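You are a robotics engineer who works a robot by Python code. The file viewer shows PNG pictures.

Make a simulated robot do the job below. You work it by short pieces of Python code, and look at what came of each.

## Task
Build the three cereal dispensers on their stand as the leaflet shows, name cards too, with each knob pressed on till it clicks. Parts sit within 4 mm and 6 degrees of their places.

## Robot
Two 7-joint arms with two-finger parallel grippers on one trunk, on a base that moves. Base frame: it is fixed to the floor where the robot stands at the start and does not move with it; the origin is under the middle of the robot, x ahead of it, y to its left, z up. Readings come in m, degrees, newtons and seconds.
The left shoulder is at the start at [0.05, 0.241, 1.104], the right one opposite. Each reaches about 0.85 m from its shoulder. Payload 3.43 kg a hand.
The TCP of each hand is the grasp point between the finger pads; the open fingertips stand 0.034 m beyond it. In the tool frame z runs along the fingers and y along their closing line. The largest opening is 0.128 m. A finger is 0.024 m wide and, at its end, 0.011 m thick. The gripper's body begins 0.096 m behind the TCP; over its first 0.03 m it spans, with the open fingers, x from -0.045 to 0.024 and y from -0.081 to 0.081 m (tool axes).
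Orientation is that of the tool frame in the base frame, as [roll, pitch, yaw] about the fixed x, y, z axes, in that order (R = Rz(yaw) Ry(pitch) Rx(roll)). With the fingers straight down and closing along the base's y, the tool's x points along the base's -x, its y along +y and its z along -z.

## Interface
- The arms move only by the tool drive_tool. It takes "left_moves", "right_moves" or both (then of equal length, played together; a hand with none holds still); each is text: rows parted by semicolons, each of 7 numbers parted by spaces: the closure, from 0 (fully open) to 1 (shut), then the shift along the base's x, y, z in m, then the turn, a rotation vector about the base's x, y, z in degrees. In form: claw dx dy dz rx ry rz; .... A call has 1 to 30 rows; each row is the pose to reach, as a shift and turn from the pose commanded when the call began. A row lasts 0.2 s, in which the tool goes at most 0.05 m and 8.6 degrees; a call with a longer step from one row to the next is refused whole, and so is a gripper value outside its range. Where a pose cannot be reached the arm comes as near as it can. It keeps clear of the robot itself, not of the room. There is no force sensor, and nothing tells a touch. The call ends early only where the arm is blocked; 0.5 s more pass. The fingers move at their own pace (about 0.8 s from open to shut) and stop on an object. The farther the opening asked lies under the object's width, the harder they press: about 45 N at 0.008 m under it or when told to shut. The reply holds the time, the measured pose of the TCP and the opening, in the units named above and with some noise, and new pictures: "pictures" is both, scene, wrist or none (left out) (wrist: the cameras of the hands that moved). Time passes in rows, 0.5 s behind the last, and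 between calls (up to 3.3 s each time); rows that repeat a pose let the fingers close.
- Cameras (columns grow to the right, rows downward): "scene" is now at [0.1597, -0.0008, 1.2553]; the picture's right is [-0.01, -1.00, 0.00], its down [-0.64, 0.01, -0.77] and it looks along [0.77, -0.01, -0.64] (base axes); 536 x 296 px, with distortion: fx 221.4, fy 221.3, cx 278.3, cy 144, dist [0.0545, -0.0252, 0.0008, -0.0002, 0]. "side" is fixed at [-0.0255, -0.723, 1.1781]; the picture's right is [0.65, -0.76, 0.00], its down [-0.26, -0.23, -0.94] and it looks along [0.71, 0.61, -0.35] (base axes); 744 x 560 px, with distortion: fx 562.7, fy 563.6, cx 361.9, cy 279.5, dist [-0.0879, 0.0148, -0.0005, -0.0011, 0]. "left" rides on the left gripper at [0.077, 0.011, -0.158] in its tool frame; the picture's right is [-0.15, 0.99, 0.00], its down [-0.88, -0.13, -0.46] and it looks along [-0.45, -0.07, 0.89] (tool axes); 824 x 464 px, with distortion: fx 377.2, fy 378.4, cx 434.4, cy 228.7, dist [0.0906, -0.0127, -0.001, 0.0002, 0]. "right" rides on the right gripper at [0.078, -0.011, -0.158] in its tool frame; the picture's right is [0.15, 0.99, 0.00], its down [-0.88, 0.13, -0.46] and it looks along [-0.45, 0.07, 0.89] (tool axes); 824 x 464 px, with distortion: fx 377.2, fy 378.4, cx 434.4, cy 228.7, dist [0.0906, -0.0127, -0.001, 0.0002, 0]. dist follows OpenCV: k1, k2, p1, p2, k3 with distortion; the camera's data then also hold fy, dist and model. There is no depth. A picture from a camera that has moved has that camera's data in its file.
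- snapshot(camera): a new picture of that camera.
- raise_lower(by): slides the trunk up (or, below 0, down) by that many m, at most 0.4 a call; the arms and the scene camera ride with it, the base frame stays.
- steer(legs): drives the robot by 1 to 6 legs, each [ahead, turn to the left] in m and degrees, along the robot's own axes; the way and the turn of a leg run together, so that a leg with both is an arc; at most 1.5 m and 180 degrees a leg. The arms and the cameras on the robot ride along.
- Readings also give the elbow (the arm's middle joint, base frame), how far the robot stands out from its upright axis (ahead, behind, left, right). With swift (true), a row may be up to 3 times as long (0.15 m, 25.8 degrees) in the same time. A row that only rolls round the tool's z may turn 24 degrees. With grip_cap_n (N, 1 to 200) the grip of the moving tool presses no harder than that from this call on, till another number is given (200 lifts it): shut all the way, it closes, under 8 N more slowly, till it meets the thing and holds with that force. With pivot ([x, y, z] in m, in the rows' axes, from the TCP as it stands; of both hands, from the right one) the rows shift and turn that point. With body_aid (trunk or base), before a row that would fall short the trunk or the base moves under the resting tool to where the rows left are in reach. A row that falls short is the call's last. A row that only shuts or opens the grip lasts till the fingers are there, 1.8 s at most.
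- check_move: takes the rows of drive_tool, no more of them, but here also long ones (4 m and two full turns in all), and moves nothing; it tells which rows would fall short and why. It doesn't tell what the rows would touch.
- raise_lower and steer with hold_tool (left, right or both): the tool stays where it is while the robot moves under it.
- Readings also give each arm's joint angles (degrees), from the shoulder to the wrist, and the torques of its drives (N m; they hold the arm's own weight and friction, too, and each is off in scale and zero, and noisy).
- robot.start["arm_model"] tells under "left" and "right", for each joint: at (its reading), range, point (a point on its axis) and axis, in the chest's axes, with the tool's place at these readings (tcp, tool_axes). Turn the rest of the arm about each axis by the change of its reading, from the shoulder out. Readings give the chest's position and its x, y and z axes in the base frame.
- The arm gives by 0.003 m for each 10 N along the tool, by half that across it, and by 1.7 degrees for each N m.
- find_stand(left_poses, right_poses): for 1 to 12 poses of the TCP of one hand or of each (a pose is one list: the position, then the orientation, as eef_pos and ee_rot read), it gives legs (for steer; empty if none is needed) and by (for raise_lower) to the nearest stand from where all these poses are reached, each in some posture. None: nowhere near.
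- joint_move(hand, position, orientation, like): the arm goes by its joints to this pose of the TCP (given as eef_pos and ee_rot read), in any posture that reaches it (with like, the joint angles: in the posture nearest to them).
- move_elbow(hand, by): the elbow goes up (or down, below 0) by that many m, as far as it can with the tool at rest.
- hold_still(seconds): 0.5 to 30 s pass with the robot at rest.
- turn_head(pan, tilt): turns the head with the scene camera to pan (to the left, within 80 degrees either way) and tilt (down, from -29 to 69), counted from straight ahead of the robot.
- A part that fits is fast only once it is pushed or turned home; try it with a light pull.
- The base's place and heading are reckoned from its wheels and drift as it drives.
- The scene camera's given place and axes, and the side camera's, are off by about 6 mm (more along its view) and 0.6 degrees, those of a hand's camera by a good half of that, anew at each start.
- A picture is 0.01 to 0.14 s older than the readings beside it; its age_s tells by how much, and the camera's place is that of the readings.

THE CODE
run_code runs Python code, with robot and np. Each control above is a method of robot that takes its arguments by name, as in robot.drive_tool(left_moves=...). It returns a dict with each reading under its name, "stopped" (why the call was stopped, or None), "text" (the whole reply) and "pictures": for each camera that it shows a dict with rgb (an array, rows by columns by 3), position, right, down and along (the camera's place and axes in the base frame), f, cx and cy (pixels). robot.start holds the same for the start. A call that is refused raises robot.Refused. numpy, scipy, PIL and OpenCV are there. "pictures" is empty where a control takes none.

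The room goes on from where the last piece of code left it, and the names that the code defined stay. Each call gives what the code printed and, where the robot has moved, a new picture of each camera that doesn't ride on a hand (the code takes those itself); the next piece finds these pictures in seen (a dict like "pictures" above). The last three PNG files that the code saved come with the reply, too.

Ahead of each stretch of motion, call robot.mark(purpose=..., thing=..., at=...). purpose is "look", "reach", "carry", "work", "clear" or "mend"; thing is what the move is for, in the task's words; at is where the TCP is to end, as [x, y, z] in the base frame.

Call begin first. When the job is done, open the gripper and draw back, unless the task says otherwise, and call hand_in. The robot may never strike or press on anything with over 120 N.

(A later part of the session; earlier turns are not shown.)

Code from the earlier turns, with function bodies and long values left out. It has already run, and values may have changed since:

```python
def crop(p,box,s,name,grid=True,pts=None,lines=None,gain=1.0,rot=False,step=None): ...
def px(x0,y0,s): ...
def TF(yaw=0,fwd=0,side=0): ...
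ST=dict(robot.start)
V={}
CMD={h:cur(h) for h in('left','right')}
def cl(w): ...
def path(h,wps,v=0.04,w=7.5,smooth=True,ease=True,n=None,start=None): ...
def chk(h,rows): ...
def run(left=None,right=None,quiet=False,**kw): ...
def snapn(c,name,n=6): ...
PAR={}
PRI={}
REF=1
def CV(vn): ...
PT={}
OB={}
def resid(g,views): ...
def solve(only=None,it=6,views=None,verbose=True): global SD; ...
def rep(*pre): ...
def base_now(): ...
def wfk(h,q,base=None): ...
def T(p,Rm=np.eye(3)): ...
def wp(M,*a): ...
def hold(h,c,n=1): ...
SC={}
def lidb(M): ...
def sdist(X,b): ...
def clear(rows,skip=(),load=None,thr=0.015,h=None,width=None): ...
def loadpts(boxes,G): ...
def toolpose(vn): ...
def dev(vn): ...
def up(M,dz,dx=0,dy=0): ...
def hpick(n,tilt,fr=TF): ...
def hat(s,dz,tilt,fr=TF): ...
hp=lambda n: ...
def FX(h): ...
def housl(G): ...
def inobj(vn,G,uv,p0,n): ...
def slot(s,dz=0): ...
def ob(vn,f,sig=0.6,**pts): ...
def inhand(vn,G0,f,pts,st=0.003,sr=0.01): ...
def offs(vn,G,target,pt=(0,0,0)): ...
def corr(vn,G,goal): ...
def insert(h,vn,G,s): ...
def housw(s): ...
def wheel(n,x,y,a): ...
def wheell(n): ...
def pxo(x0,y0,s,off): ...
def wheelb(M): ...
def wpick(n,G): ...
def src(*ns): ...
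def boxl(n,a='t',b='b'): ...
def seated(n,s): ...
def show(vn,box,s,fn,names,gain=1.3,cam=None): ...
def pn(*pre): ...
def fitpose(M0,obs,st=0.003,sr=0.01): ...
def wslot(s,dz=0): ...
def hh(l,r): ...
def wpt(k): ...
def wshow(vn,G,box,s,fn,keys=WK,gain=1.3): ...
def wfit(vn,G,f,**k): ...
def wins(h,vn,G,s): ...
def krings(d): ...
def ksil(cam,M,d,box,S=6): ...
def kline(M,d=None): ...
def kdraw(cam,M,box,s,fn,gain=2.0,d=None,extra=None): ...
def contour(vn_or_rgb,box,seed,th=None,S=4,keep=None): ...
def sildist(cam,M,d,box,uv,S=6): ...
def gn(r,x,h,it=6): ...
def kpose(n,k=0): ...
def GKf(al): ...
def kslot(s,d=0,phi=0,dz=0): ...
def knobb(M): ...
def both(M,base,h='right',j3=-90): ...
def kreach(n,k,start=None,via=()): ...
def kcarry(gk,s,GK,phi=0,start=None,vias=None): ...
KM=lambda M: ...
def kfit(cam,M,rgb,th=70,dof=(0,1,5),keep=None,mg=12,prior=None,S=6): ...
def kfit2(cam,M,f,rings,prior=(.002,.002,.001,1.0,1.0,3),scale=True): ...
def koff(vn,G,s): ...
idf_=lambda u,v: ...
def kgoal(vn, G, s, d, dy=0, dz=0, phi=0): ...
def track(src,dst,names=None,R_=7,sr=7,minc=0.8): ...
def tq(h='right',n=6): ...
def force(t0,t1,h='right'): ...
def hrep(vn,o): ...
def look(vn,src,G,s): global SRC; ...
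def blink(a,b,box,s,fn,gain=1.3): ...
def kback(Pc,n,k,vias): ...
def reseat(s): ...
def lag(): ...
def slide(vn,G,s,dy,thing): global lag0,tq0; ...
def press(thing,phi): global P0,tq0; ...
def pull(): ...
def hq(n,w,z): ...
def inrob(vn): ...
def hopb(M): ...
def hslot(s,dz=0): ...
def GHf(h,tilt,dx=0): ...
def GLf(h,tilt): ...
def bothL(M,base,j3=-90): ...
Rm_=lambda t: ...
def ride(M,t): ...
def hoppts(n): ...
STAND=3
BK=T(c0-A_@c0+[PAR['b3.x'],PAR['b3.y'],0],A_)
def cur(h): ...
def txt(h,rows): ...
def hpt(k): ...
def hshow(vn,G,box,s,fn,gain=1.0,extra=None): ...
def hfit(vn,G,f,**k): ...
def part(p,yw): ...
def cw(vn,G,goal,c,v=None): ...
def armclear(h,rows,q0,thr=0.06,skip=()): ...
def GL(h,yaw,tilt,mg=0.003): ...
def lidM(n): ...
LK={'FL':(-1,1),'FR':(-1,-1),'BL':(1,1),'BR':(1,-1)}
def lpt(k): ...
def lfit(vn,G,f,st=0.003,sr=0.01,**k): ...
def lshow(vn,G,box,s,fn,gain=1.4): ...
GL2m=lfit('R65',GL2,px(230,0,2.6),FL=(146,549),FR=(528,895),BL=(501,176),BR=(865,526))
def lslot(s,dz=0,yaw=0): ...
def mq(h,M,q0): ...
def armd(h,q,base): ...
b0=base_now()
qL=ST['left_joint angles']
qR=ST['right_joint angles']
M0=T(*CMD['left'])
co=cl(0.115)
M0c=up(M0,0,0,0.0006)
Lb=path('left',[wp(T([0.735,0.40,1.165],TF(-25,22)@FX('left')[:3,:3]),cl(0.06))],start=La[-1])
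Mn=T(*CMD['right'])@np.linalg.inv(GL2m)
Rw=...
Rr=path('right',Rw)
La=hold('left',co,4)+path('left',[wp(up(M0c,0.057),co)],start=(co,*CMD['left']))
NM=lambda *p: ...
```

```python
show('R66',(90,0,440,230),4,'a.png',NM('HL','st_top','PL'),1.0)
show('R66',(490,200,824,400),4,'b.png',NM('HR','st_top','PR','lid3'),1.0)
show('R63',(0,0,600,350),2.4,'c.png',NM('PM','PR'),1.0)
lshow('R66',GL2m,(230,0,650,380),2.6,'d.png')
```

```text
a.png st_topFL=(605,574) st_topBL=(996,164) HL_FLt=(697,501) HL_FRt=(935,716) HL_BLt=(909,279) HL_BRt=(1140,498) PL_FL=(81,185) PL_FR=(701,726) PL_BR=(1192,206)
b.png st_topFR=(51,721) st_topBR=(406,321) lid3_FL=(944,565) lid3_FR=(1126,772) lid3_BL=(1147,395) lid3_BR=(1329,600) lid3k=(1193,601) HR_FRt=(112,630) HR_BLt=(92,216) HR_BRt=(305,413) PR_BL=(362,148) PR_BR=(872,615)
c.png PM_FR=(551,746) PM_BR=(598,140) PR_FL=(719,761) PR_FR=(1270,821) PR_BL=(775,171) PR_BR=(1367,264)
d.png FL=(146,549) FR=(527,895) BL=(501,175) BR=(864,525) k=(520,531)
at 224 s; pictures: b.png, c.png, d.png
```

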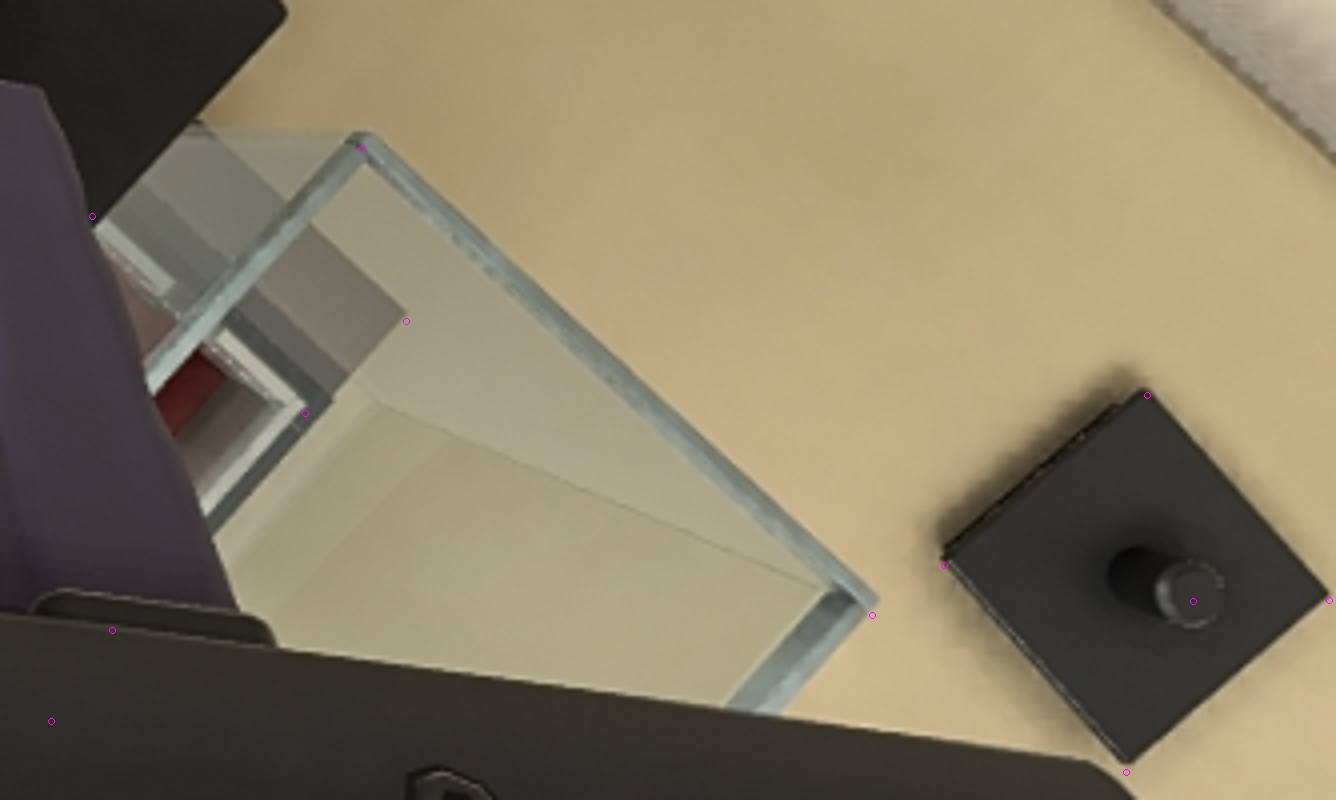

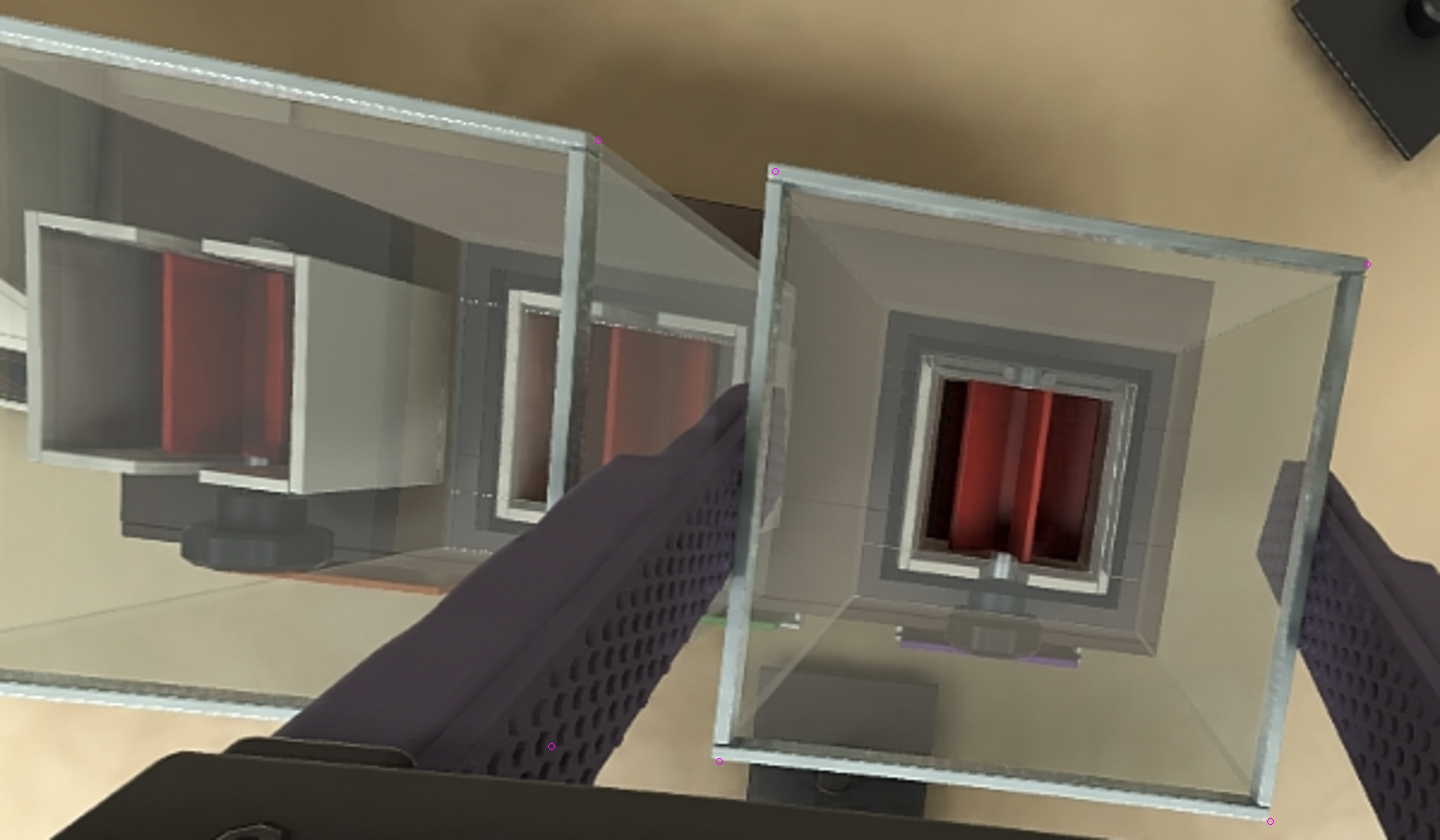

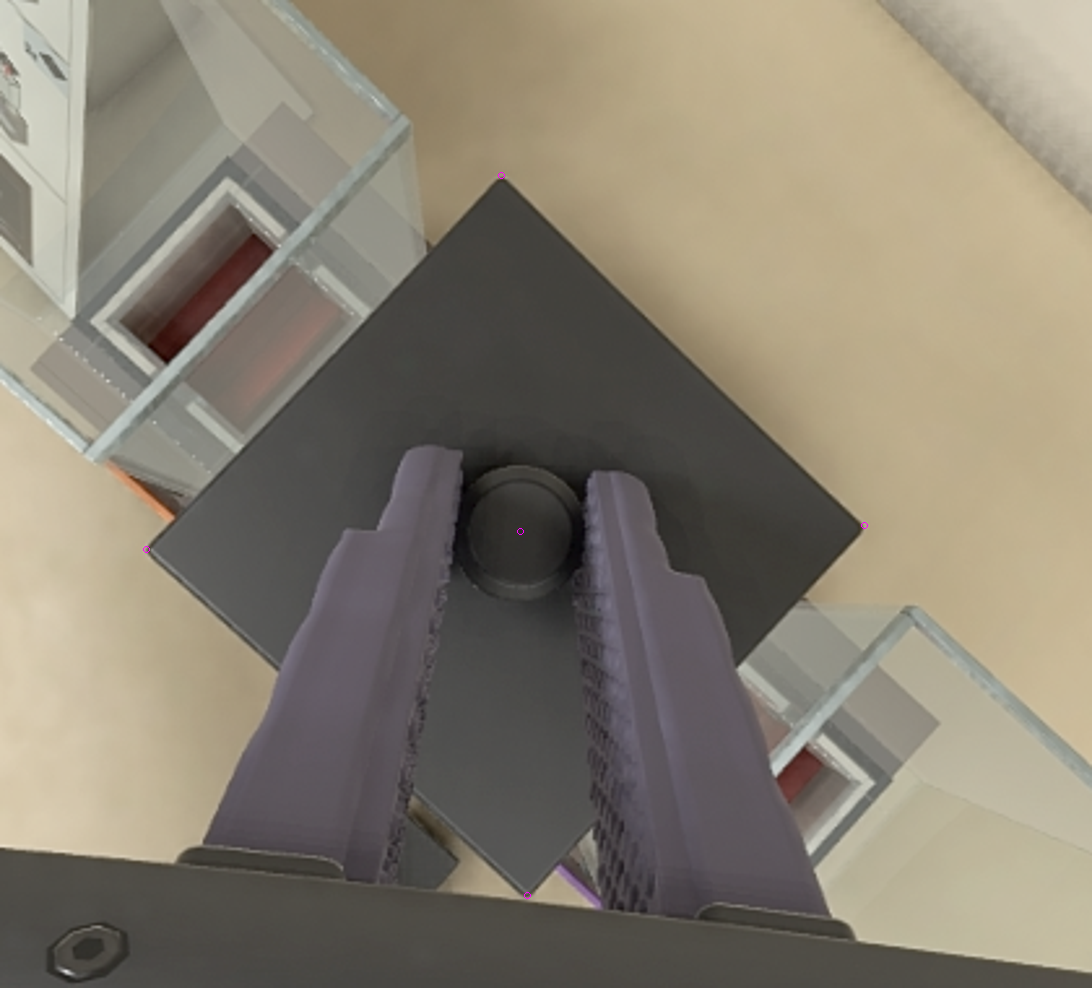

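View a.png

```text
The path a.png is not an absolute path, it should start with `/`. Maybe you meant /a.png?
```

```python
show('R66',(90,0,440,230),4,'a.png',NM('HL','st_top','PL'),1.0)
show('L32',(380,0,760,230),3.8,'b.png',NM('H','st_top','P'),1.0)
show('S26',(0,100,300,296),4.8,'c.png',[n for n in pn('HM','HR','HL','st_top','screw') if 'seam' not in n and '_m' not in n],1.0)
```

```text
a.png st_topFL=(605,574) st_topBL=(996,164) HL_FLt=(697,501) HL_FRt=(935,716) HL_BLt=(909,279) HL_BRt=(1140,498) PL_FL=(81,185) PL_FR=(701,726) PL_BR=(1192,206)
b.png st_topFL=(332,752) st_topBL=(49,307) HL_FLt=(384,561) HL_FRt=(632,395) HL_BLt=(231,316) HL_BRt=(479,139) HM_FLt=(838,256) HM_FRt=(1125,62) PL_FL=(425,580) PL_FR=(1036,171) PM_FL=(1216,52)
c.png st_topBL=(56,457) st_topFR=(1293,386) st_topBR=(1158,126) screwFR=(1291,587) HL_FLb=(88,748) HL_FRt=(192,538) HL_FRb=(372,644) HL_BLb=(143,539) HL_BRt=(244,334) HL_BRb=(397,455) HR_FLt=(925,297) HR_FLb=(981,418) HR_FRt=(1147,225) HR_FRb=(1171,349) HR_BLt=(887,152) HR_BLb=(943,279) HR_BRt=(1087,96) HR_BRb=(1116,223) HM_FLt=(441,456) HM_FLb=(577,568) HM_FRt=(728,362) HM_FRb=(815,480) HM_BLt=(461,272) HM_BLb=(580,396) HM_BRt=(712,201) HM_BRb=(793,327) screwBR=(1191,363) screwBL=(351,680)
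at 224 s; pictures: a.png, b.png, c.png
```

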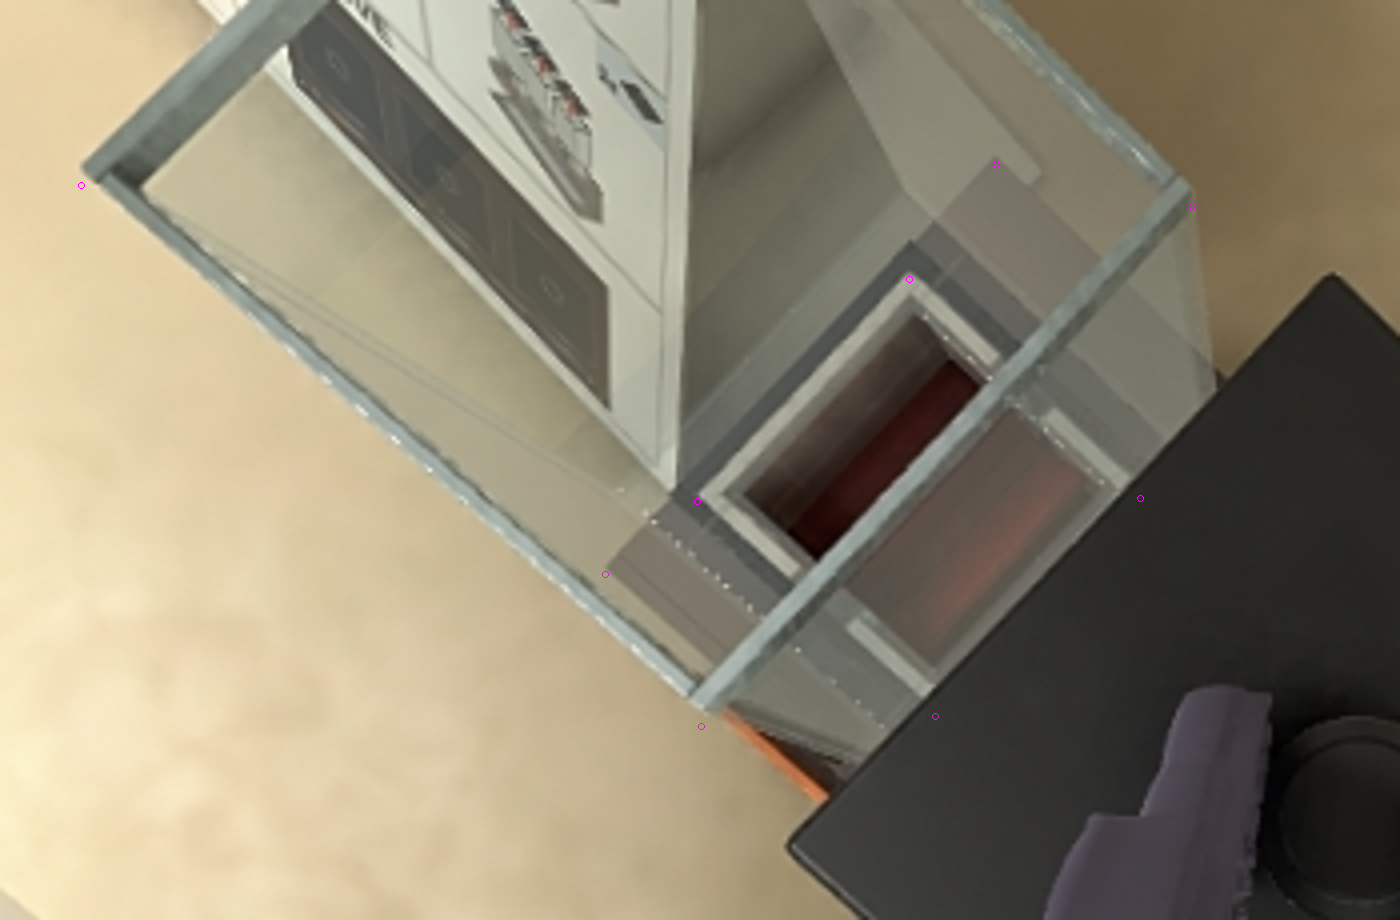

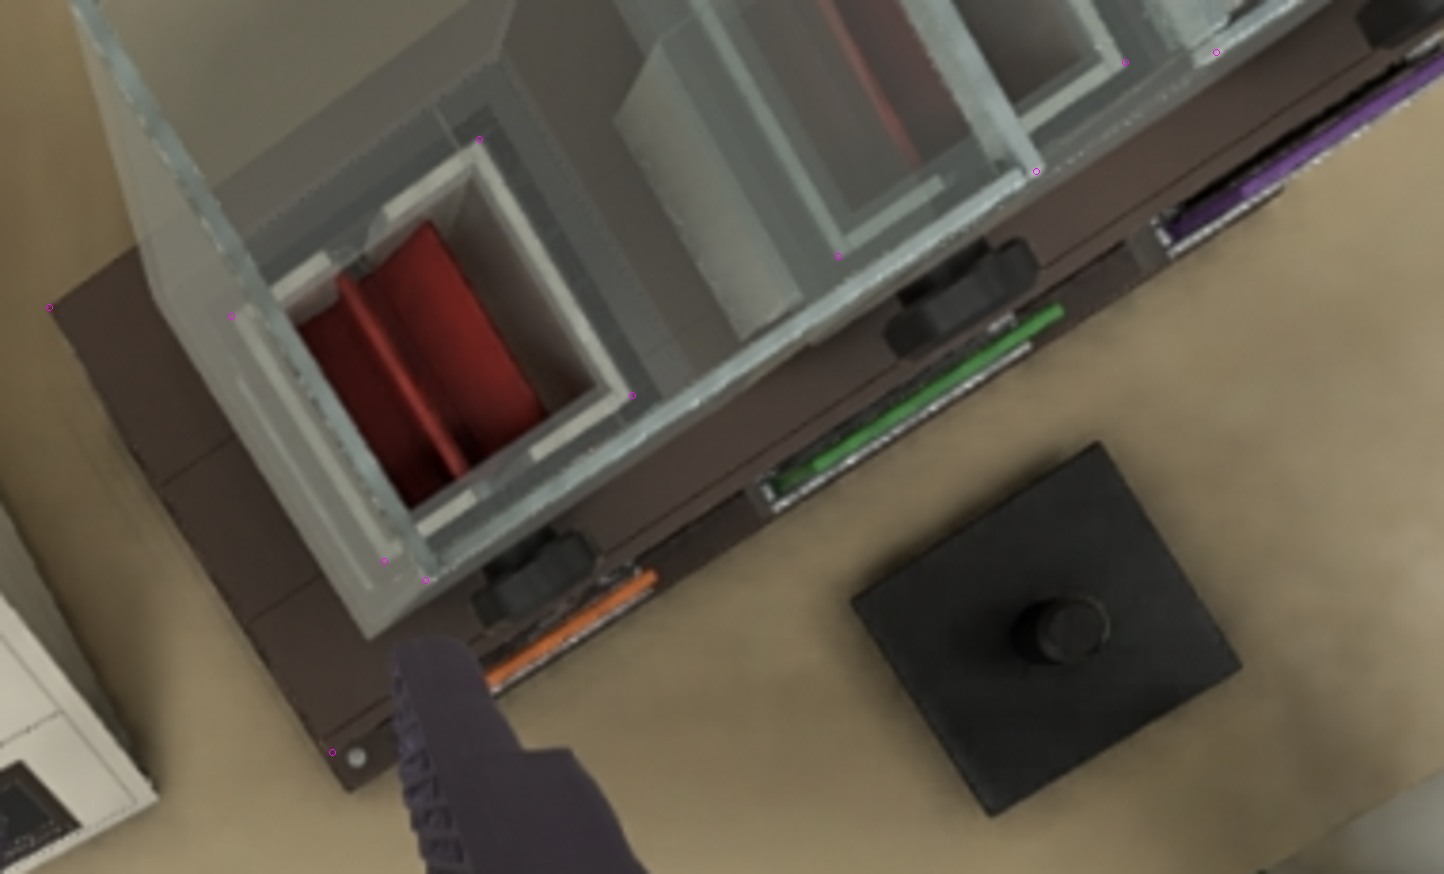

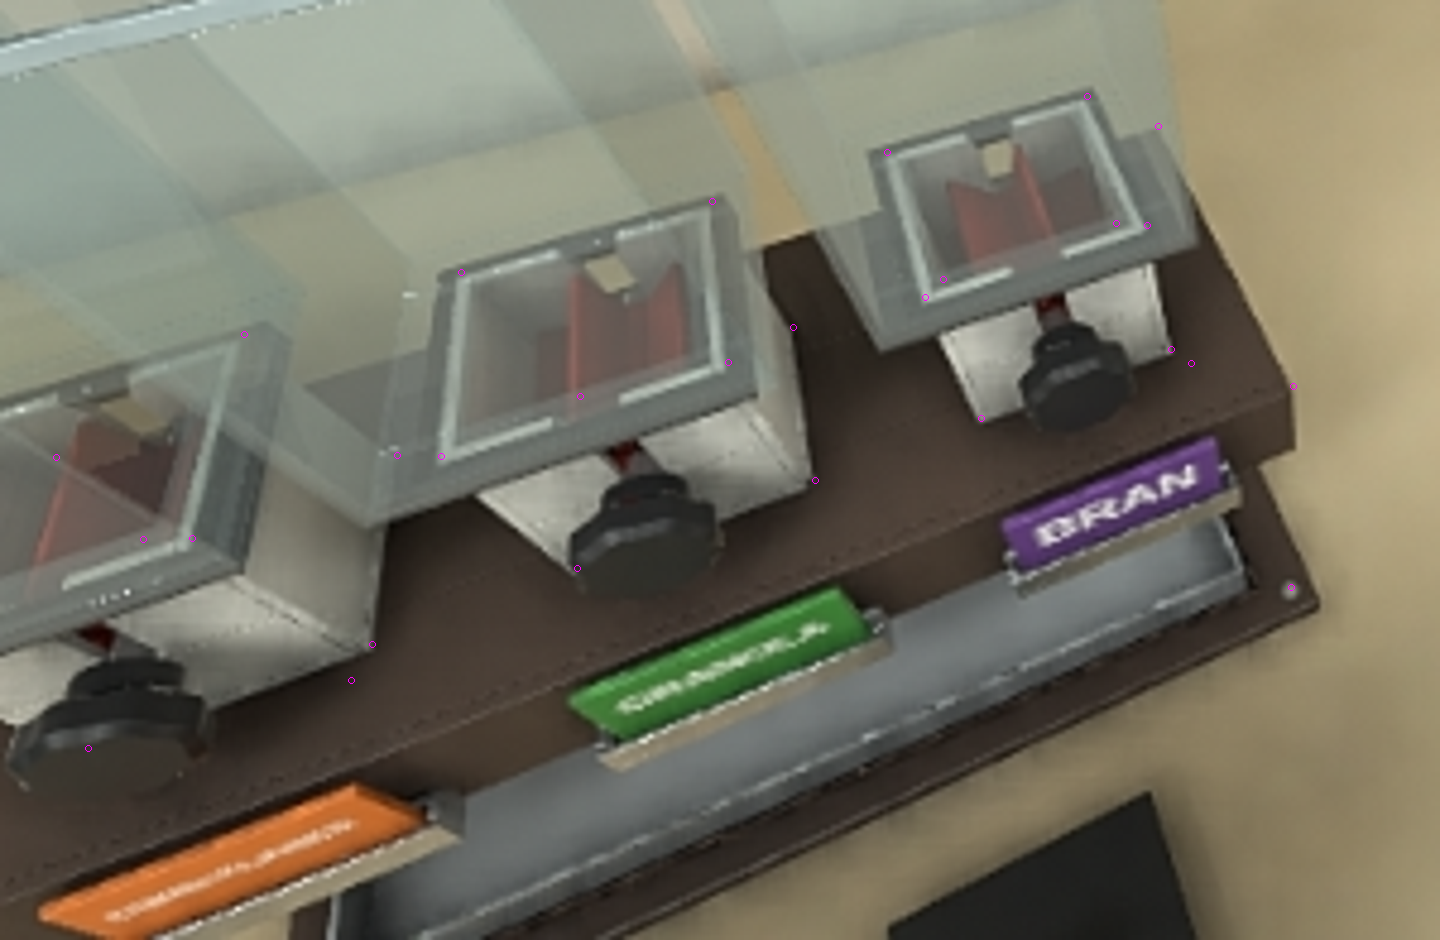

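```python
ob('R66',px(90,0,4),0.5,PL_FL=(82,167),PL_FR=(702,709),PL_BR=(1185,175),HL_BLt=(909,270),HL_FLt=(698,495),st_topBL=(996,156),st_topFL=(606,569))
ob('R66',px(490,200,4),0.5,PR_BL=(370,131),PR_BR=(880,598),HR_BRt=(306,405),st_topBR=(407,313),lid3_FL=(944,558),lid3_FR=(1127,764),lid3_BL=(1147,388),lid3_BR=(1329,594))
ob('R63',px(0,0,2.4),0.6,PM_BR=(586,131),PR_FL=(713,757),PR_FR=(1268,818),PR_BL=(770,163),PR_BR=(1368,258),HL_BLt=(25,211),HL_FLt=(27,460),HM_BLt=(509,290),HM_FLt=(497,518),st_topBR=(1214,282),st_topFR=(1155,655),HR_FLt=(898,568),HR_FRt=(1106,593))
ob('R63',px(0,0,1.8),0.8,lid3_FL=(1263,150),lid3_FR=(1398,183),lid3_BR=(1459,35))
ob('R62',px(0,0,1.8),0.8,PM_BR=(466,120))
ob('L31',px(260,0,2.6),0.6,PM_BL=(849,102));ob('L30',px(0,0,1.8),0.8,PM_BL=(1027,101))
ob('L32',px(380,0,3.8),0.6,st_topBL=(50,307),HL_FRt=(631,395),HL_BRt=(478,140),HM_FLt=(840,255),HM_FRt=(1125,62),PL_FL=(428,578,2),PL_FR=(1044,172,2))
vs=['L30','L31','L32','R62','R63','R66']
solve(only=vs+['PL','PM','PR'],views=vs);rep('PL','PM','PR','R66');dev('R66');offs('R66',GL2m,lslot('M'))
ob('S26',px(0,0,5.5),0.4,PM_FR=(532,487),PM_BR=(563,241),PR_FL=(727,445),PR_FR=(1295,332),PR_BL=(711,215),PR_BR=(1170,147))
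ob('S26',px(0,100,4.8),0.4,HM_FLt=(440,460),HM_FRt=(726,366),HM_BRt=(711,205),HM_BLt=(459,277),HR_FLt=(924,301),HR_FRt=(1146,229),HR_BRt=(1085,99),HR_BLt=(886,156),HL_FRt=(190,543),HL_BRt=(241,341),HM_FRb=(812,485),HR_FRb=(1170,352),HR_FLb=(981,421),HL_FRb=(369,648),screwFR=(1290,591))
for i in range(3): PRI[f'S26.t{i}']=(0,0.003);PRI[f'S26.r{i}']=(0,0.006)
solve(only=['S26'],views=['S26']);rep('S26')
print(dict(zip(OB['S26'],(resid(PAR,['S26']).reshape(-1,2)*0.4).round(1).tolist())))
Ml=toolpose('R66')@np.linalg.inv(GL2m)
X=[(Ml@[a*PAR['lw'],b*PAR['lw'],z,1])[:3] for a in(-1,1) for b in(-1,1) for z in(0,-.003)]+[(Ml@[a*.0488,b*.0488,-.012,1])[:3] for a in(-1,1) for b in(-1,1)]+[PT['PM_'+k](PAR) for k in LK]
crop(CV('S26'),(0,10,130,120),9,'a.png',pts=X,grid=False,gain=1.5)
```

```text
L30 rms 0.67 []
L31 rms 0.72 [('PM_BL', [-2.0, 0.0])]
L32 rms 0.71 []
R62 rms 0.58 []
R63 rms 0.48 []
R66 rms 1.37 [('PL_BR', [1.6, 3.2])]
PL .x=800.85(0.20) .y=296.99(0.21) .a=0.31(0.10) .z=1110.42(0.29)
PM .x=801.12(0.22) .y=163.49(0.28) .a=-0.15(0.17) .z=1111.43(0.32)
PR .x=801.45(0.22) .y=27.81(0.23) .a=0.02(0.10) .z=1111.10(0.28)
R66 .t0=-1.97(0.37) .r0=-0.01(0.04) .t1=-1.33(0.34) .r1=-0.02(0.05) .t2=0.01(0.28) .r2=-0.06(0.03)
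true - commanded mm [-1.6 -0.6 -0.3] deg [-0.16  0.21  0.04]
R66 part point in target frame mm [-2.1 -1.3 19.8] deg [-0.16  0.21  0.04]
S26 rms 0.63 []
S26 .t0=0.31(0.69) .r0=0.18(0.05) .t1=-1.86(0.56) .r1=-0.07(0.10) .t2=-0.14(0.48) .r2=-0.04(0.09)
{'PM_FR': [-0.1, -0.2], 'PM_BR': [0.5, -0.2], 'PR_FL': [-0.2, 0.4], 'PR_FR': [0.5, -0.3], 'PR_BL': [0.3, 0.6], 'PR_BR': [0.2, 0.1], 'HM_FLt': [-0.4, 0.3], 'HM_FRt': [-0.1, 0.0], 'HM_BRt': [-0.3, 0.1], 'HM_BLt': [-0.1, -0.0], 'HR_FLt': [-0.3, 0.0], 'HR_FRt': [-0.3, -0.3], 'HR_BRt': [-0.1, -0.1], 'HR_BLt': [-0.2, -0.1], 'HL_FRt': [-0.1, 0.2], 'HL_BRt': [0.2, -0.3], 'HM_FRb': [0.3, -0.3], 'HR_FRb': [0.0, -0.1], 'HR_FLb': [-0.3, 0.2], 'HL_FRb': [0.3, 0.2], 'screwFR': [0.2, -0.3]}
at 224 s; pictures: a.png
```

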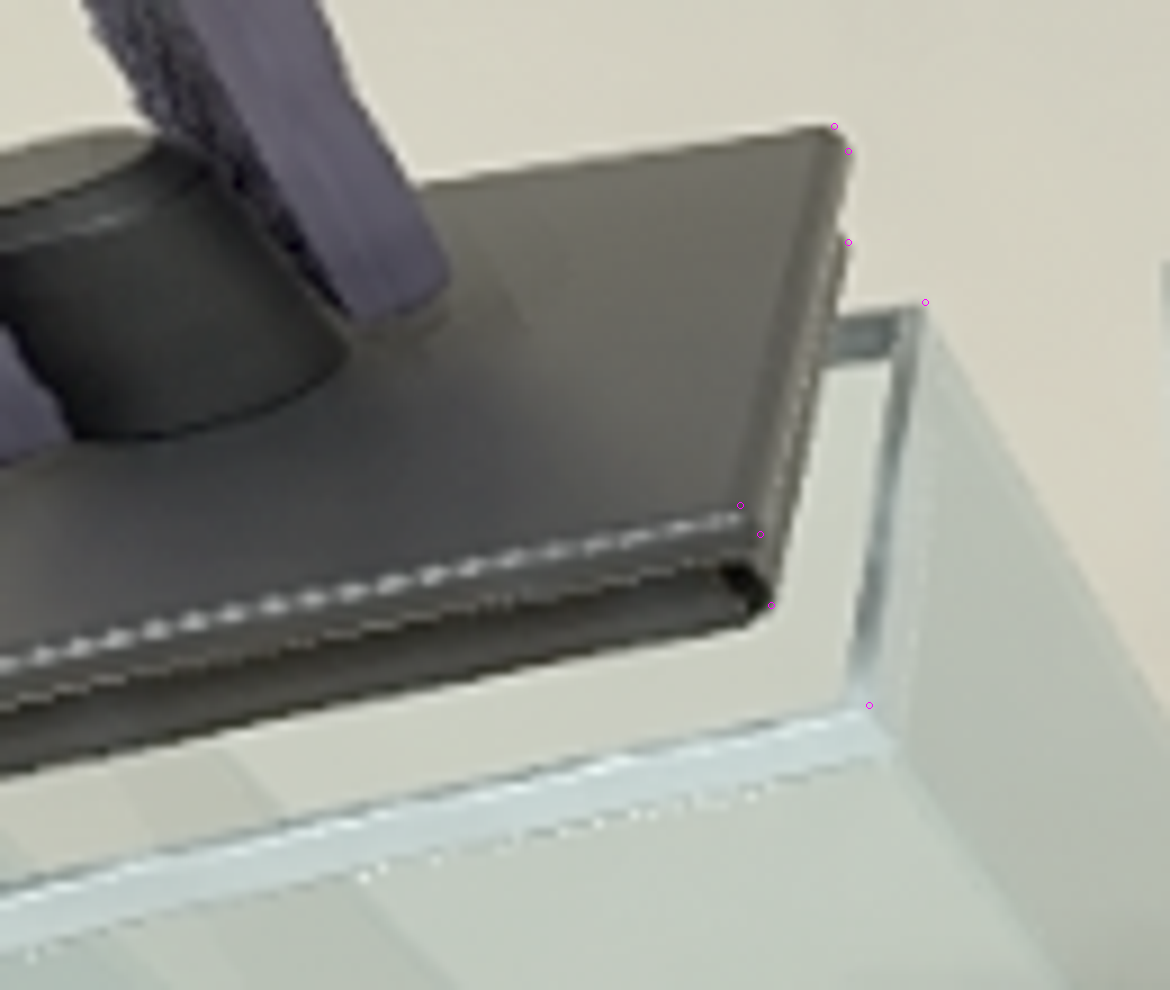

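```python
ob('R66',px(90,0,4),0.5,PL_BR=(1190,186))
vs=['L30','L31','L32','R62','R63','R66','S26']
solve(only=vs+['PL','PM','PR'],views=vs);rep('PL','PM','PR','R66');offs('R66',GL2m,lslot('M'))
def lslot(s,dz=0,yaw=0): return part([PAR[f'P{s}.x'],PAR[f'P{s}.y'],PAR[f'P{s}.z']+0.004+dz],np.degrees(PAR[f'P{s}.a'])+yaw)
Rr=[(1.0,*cw('R66',GL2m,lslot('M',dz),1.0)[:2]) for dz in (0.0155,0.012,0.009,0.006,0.003,0.0,-0.0008)]
t_=chk('right',Rr);print(t_)
if 'every' in t_:
    tq0=list(ST['right_joint torques'])
    robot.mark(purpose='carry',thing='lid onto the middle hopper',at=[float(x) for x in Rr[-1][1]])
    run(right=Rr)
    print(force(tq0,ST['right_joint torques'],'right'))
snapn('right','R67',6);ob('R67',idf_);snapn('scene','S27',6);ob('S27',idf_)
for i in range(3): PRI[f'S27.t{i}']=(0,0.003);PRI[f'S27.r{i}']=(0,0.006);PAR[f'S27.t{i}']=PAR[f'S26.t{i}'];PAR[f'S27.r{i}']=PAR[f'S26.r{i}']
Ml=lslot('M')
X=[(Ml@[a*PAR['lw'],b*PAR['lw'],z,1])[:3] for a in(-1,1) for b in(-1,1) for z in(0,-.004)]+[PT['PR_'+k](PAR) for k in LK]
crop(CV('S27'),(0,10,160,120),8,'a.png',pts=X,grid=False,gain=1.5)
lshow('R67',GL2m,(230,0,650,380),2.6,'b.png')
show('R67',(0,0,824,464),1.8,'c.png',NM('H','st_top','PL','PR'),1.0)
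```

```text
L30 rms 0.72 []
L31 rms 0.87 [('PM_BL', [-2.6, 0.1])]
L32 rms 0.70 []
R62 rms 0.49 []
R63 rms 0.43 []
R66 rms 0.49 []
S26 rms 0.56 []
PL .x=800.88(0.20) .y=296.98(0.21) .a=0.32(0.09) .z=1110.45(0.29)
PM .x=801.14(0.21) .y=163.74(0.23) .a=-0.14(0.14) .z=1111.43(0.26)
PR .x=801.50(0.21) .y=28.00(0.20) .a=0.02(0.09) .z=1111.31(0.23)
R66 .t0=-1.88(0.36) .r0=-0.02(0.03) .t1=-1.27(0.32) .r1=-0.01(0.05) .t2=-0.00(0.26) .r2=-0.06(0.03)
R66 part point in target frame mm [-2.  -1.6 19.8] deg [-0.17  0.22  0.04]
every row is in reach
right at [0.793  0.1587 1.1555] err mm [0.1 0.4 1.8] deg [0.1 0.  0.2] w 0.0247 q [123.8, 6.8, -80.1, 85.4, -77.6, 86.6, 49.2] t 225.7
[ 0.4  1.9 -3.4]
b.png FL=(146,549) FR=(527,895) BL=(501,175) BR=(864,525) k=(520,531)
c.png st_topFL=(418,259) st_topBL=(602,68) st_topFR=(911,704) st_topBR=(1077,515) HL_FLt=(459,224) HL_FRt=(572,325) HL_BLt=(559,119) HL_BRt=(668,222) HR_FLt=(838,569) HR_FRt=(940,663) HR_BLt=(930,466) HR_BRt=(1031,560) HM_FLt=(655,401) HM_FRt=(758,495) HM_BLt=(750,298) HM_BRt=(851,393) PL_FL=(138,59) PL_FR=(447,326) PL_BR=(689,71) PR_FL=(845,685) PR_BL=(1070,433) PR_BR=(1324,665)
at 226 s; pictures: scene, side, a.png, b.png, c.png
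```

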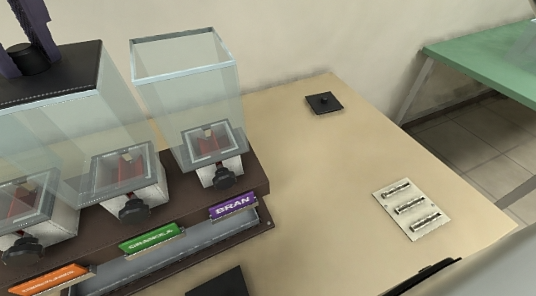

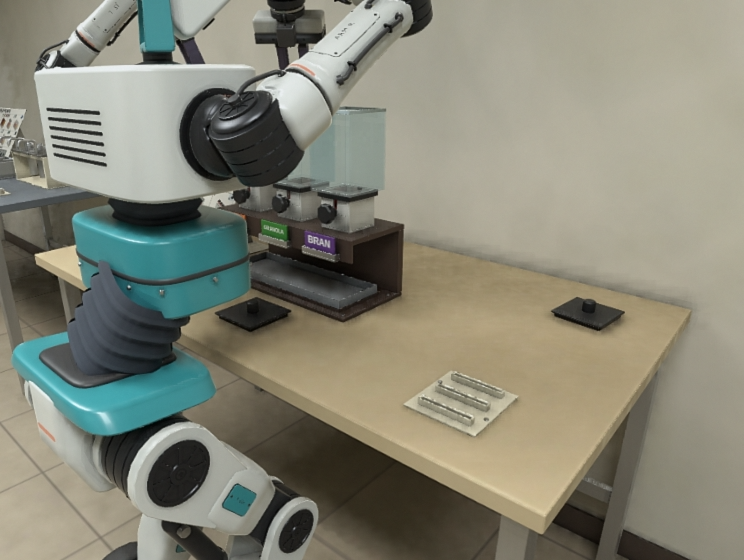

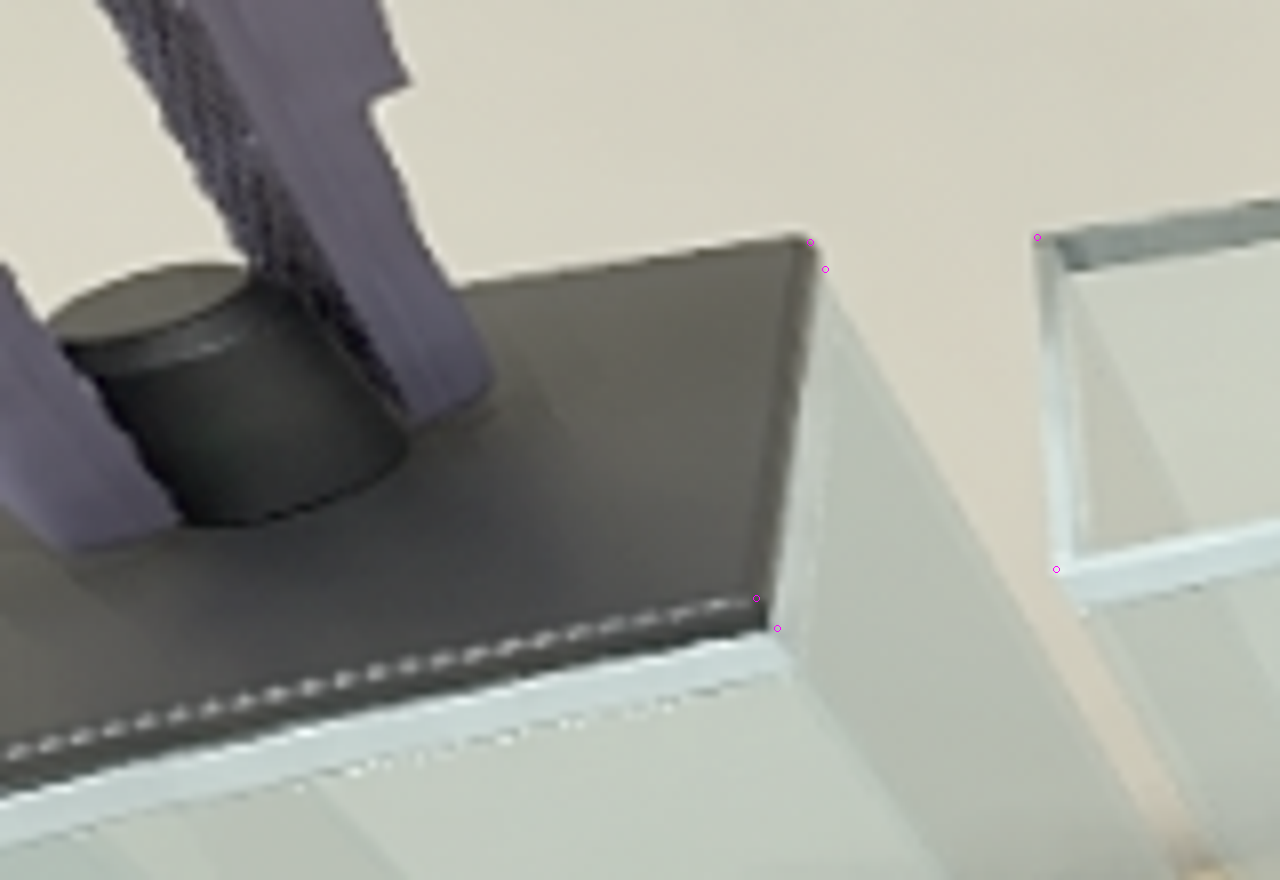

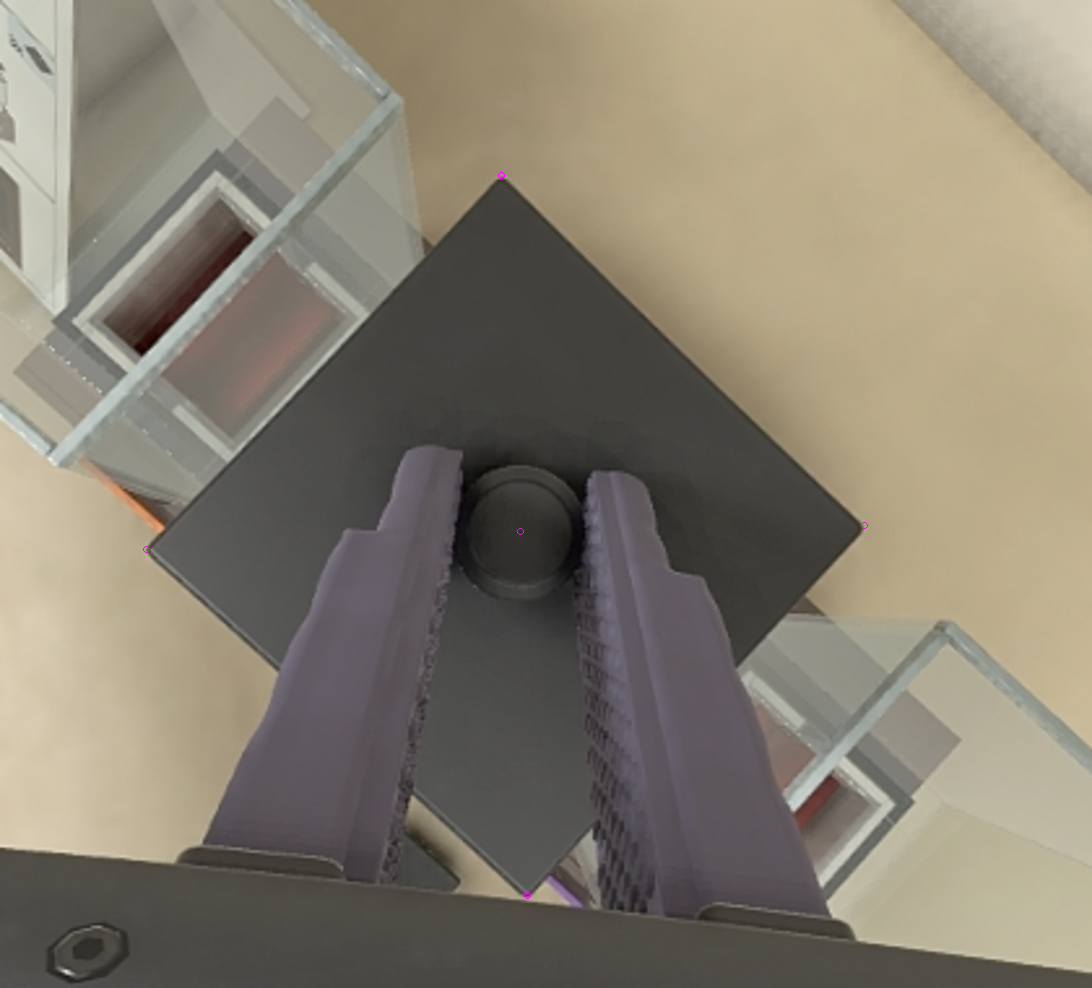

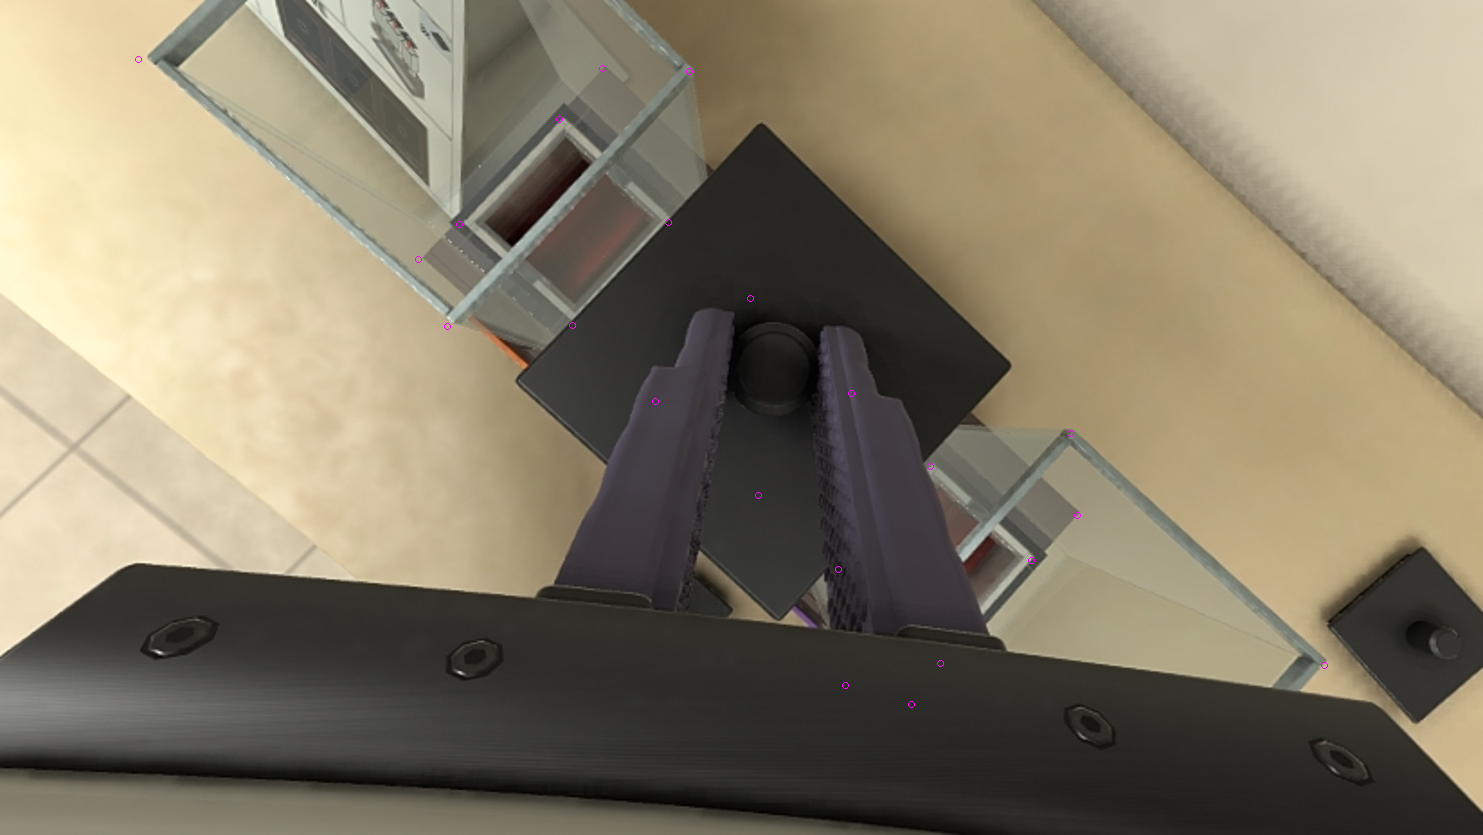

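```python
SC['lid2']=lidb(lslot('M'))
qR=ST['right_joint angles'];M0=T(*CMD['right']);c5=cl(0.05)
GL3=GL('right',0,30);Mg=lidM('lid3')@GL3
Ra=hold('right',c5,2)+path('right',[wp(up(M0,0.035),c5)],start=(c5,*CMD['right']))
Rb=path('right',[wp(T([0.835,0.04,1.192],TF(24,27)@FX('right')[:3,:3]),c5),wp(T([0.92,-0.16,1.14],TF(6,28)@FX('right')[:3,:3]),c5),wp(up(Mg,0.17,-0.045,0.055),c5),wp(up(Mg,0.06,-0.008,0.006),c5),wp(up(Mg,0.012),c5,0.03)],start=Ra[-1])
print(chk('right',Ra+Rb),len(Ra),len(Rb));clear(Ra[1:]+Rb,thr=0.04);armclear('right',Ra+Rb,qR,thr=0.08)
for r_ in Ra+Rb: print(r_[1].round(3),end=' ')
print(SC['rack'][0][0][:3,3],SC['rack'][0][1])
print(BK.round(4),STAND,REF); rep('b1','b2','b3')
```

```text
every row is in reach 3 22
clear: fing-hop2 6.6@0.0, fing-lid2 0.6@0.0, fing-hop3 35.2@7.5, fing-lid3 11.0@22.5, fing-table 26.6@23.0
arm: clear end q [  77.   51.  -90.   57. -101.   48.   19.]
[0.793 0.158 1.154] [0.793 0.158 1.154] [0.793 0.158 1.189] [0.8   0.138 1.19 ] [0.813 0.101 1.192] [0.826 0.064 1.192] [0.84  0.028 1.192] [ 0.855 -0.009  1.188] [ 0.87  -0.045  1.181] [ 0.886 -0.081  1.171] [ 0.901 -0.116  1.158] [ 0.915 -0.148  1.145] [ 0.927 -0.178  1.131] [ 0.937 -0.207  1.11 ] [ 0.947 -0.235  1.084] [ 0.956 -0.262  1.055] [ 0.965 -0.287  1.023] [ 0.974 -0.31   0.99 ] [ 0.984 -0.332  0.957] [ 0.994 -0.351  0.925] [ 1.007 -0.369  0.891] [ 1.019 -0.384  0.855] [ 1.028 -0.392  0.823] [ 1.033 -0.396  0.794] [ 1.034 -0.397  0.782] [ 0.613  -0.37    0.7265] [0.065  0.06   0.0065]
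[[ 1.      0.0064  0.     -0.0005]
 [-0.0064  1.      0.      0.0023]
 [ 0.      0.      1.      0.    ]
 [ 0.      0.      0.      1.    ]] 3 1
b1 
b2 .x=-0.75(0.00) .y=-1.48(0.00) .a=-0.04(0.00)
b3 .x=0.08(0.00) .y=-2.21(0.00) .a=-0.37(0.00)
at 226 s; pictures: scene, side
```

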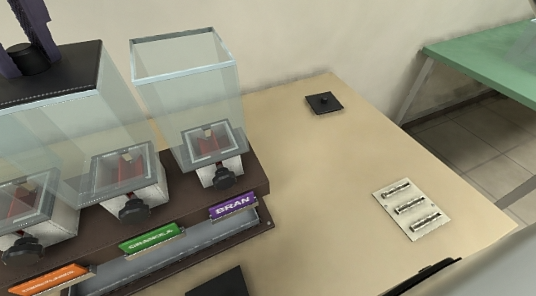

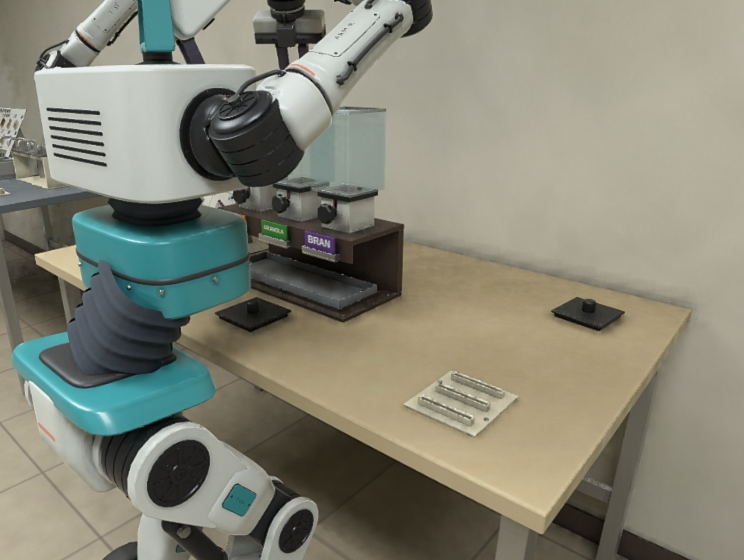

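```python
robot.mark(purpose='clear',thing='lid on the middle hopper',at=[float(x) for x in Ra[-1][1]])
ok=run(right=hold('right',c5,2)+[(c5,*wp(up(M0,0.012)))]+Ra[-1:])
if ok:
    robot.mark(purpose='reach',thing='second lid',at=[float(x) for x in Rb[-1][1]])
    run(right=Rb)
snapn('right','R68',6);ob('R68',idf_)
show('R68',(230,0,650,380),2.6,'a.png',pn('lid3'),1.4)
snapn('scene','S28',6);ob('S28',idf_);crop(V['S28'],(0,10,260,140),5,'b.png',grid=False,gain=1.4)
```

```text
right at [0.7931 0.1576 1.1869] err mm [ 0.2 -0.7 -1.8] deg [-0.1  0.1  0.1] w 0.0497 q [126.4, 5.1, -78.3, 79.4, -75.6, 89.9, 46.0] t 227.9
right at [ 1.0335 -0.3971  0.7816] err mm [-0.6 -0.1 -0.3] deg [-0.1  0.2 -0.2] w 0.0497 q [81.8, 49.9, -98.8, 56.6, -95.7, 45.8, 19.0] t 232.7
a.png lid3_FL=(236,762) lid3_FR=(720,819) lid3_BL=(305,277) lid3_BR=(776,350) lid3k=(520,540)
at 233 s; pictures: scene, side, a.png, S28.png, b.png
```

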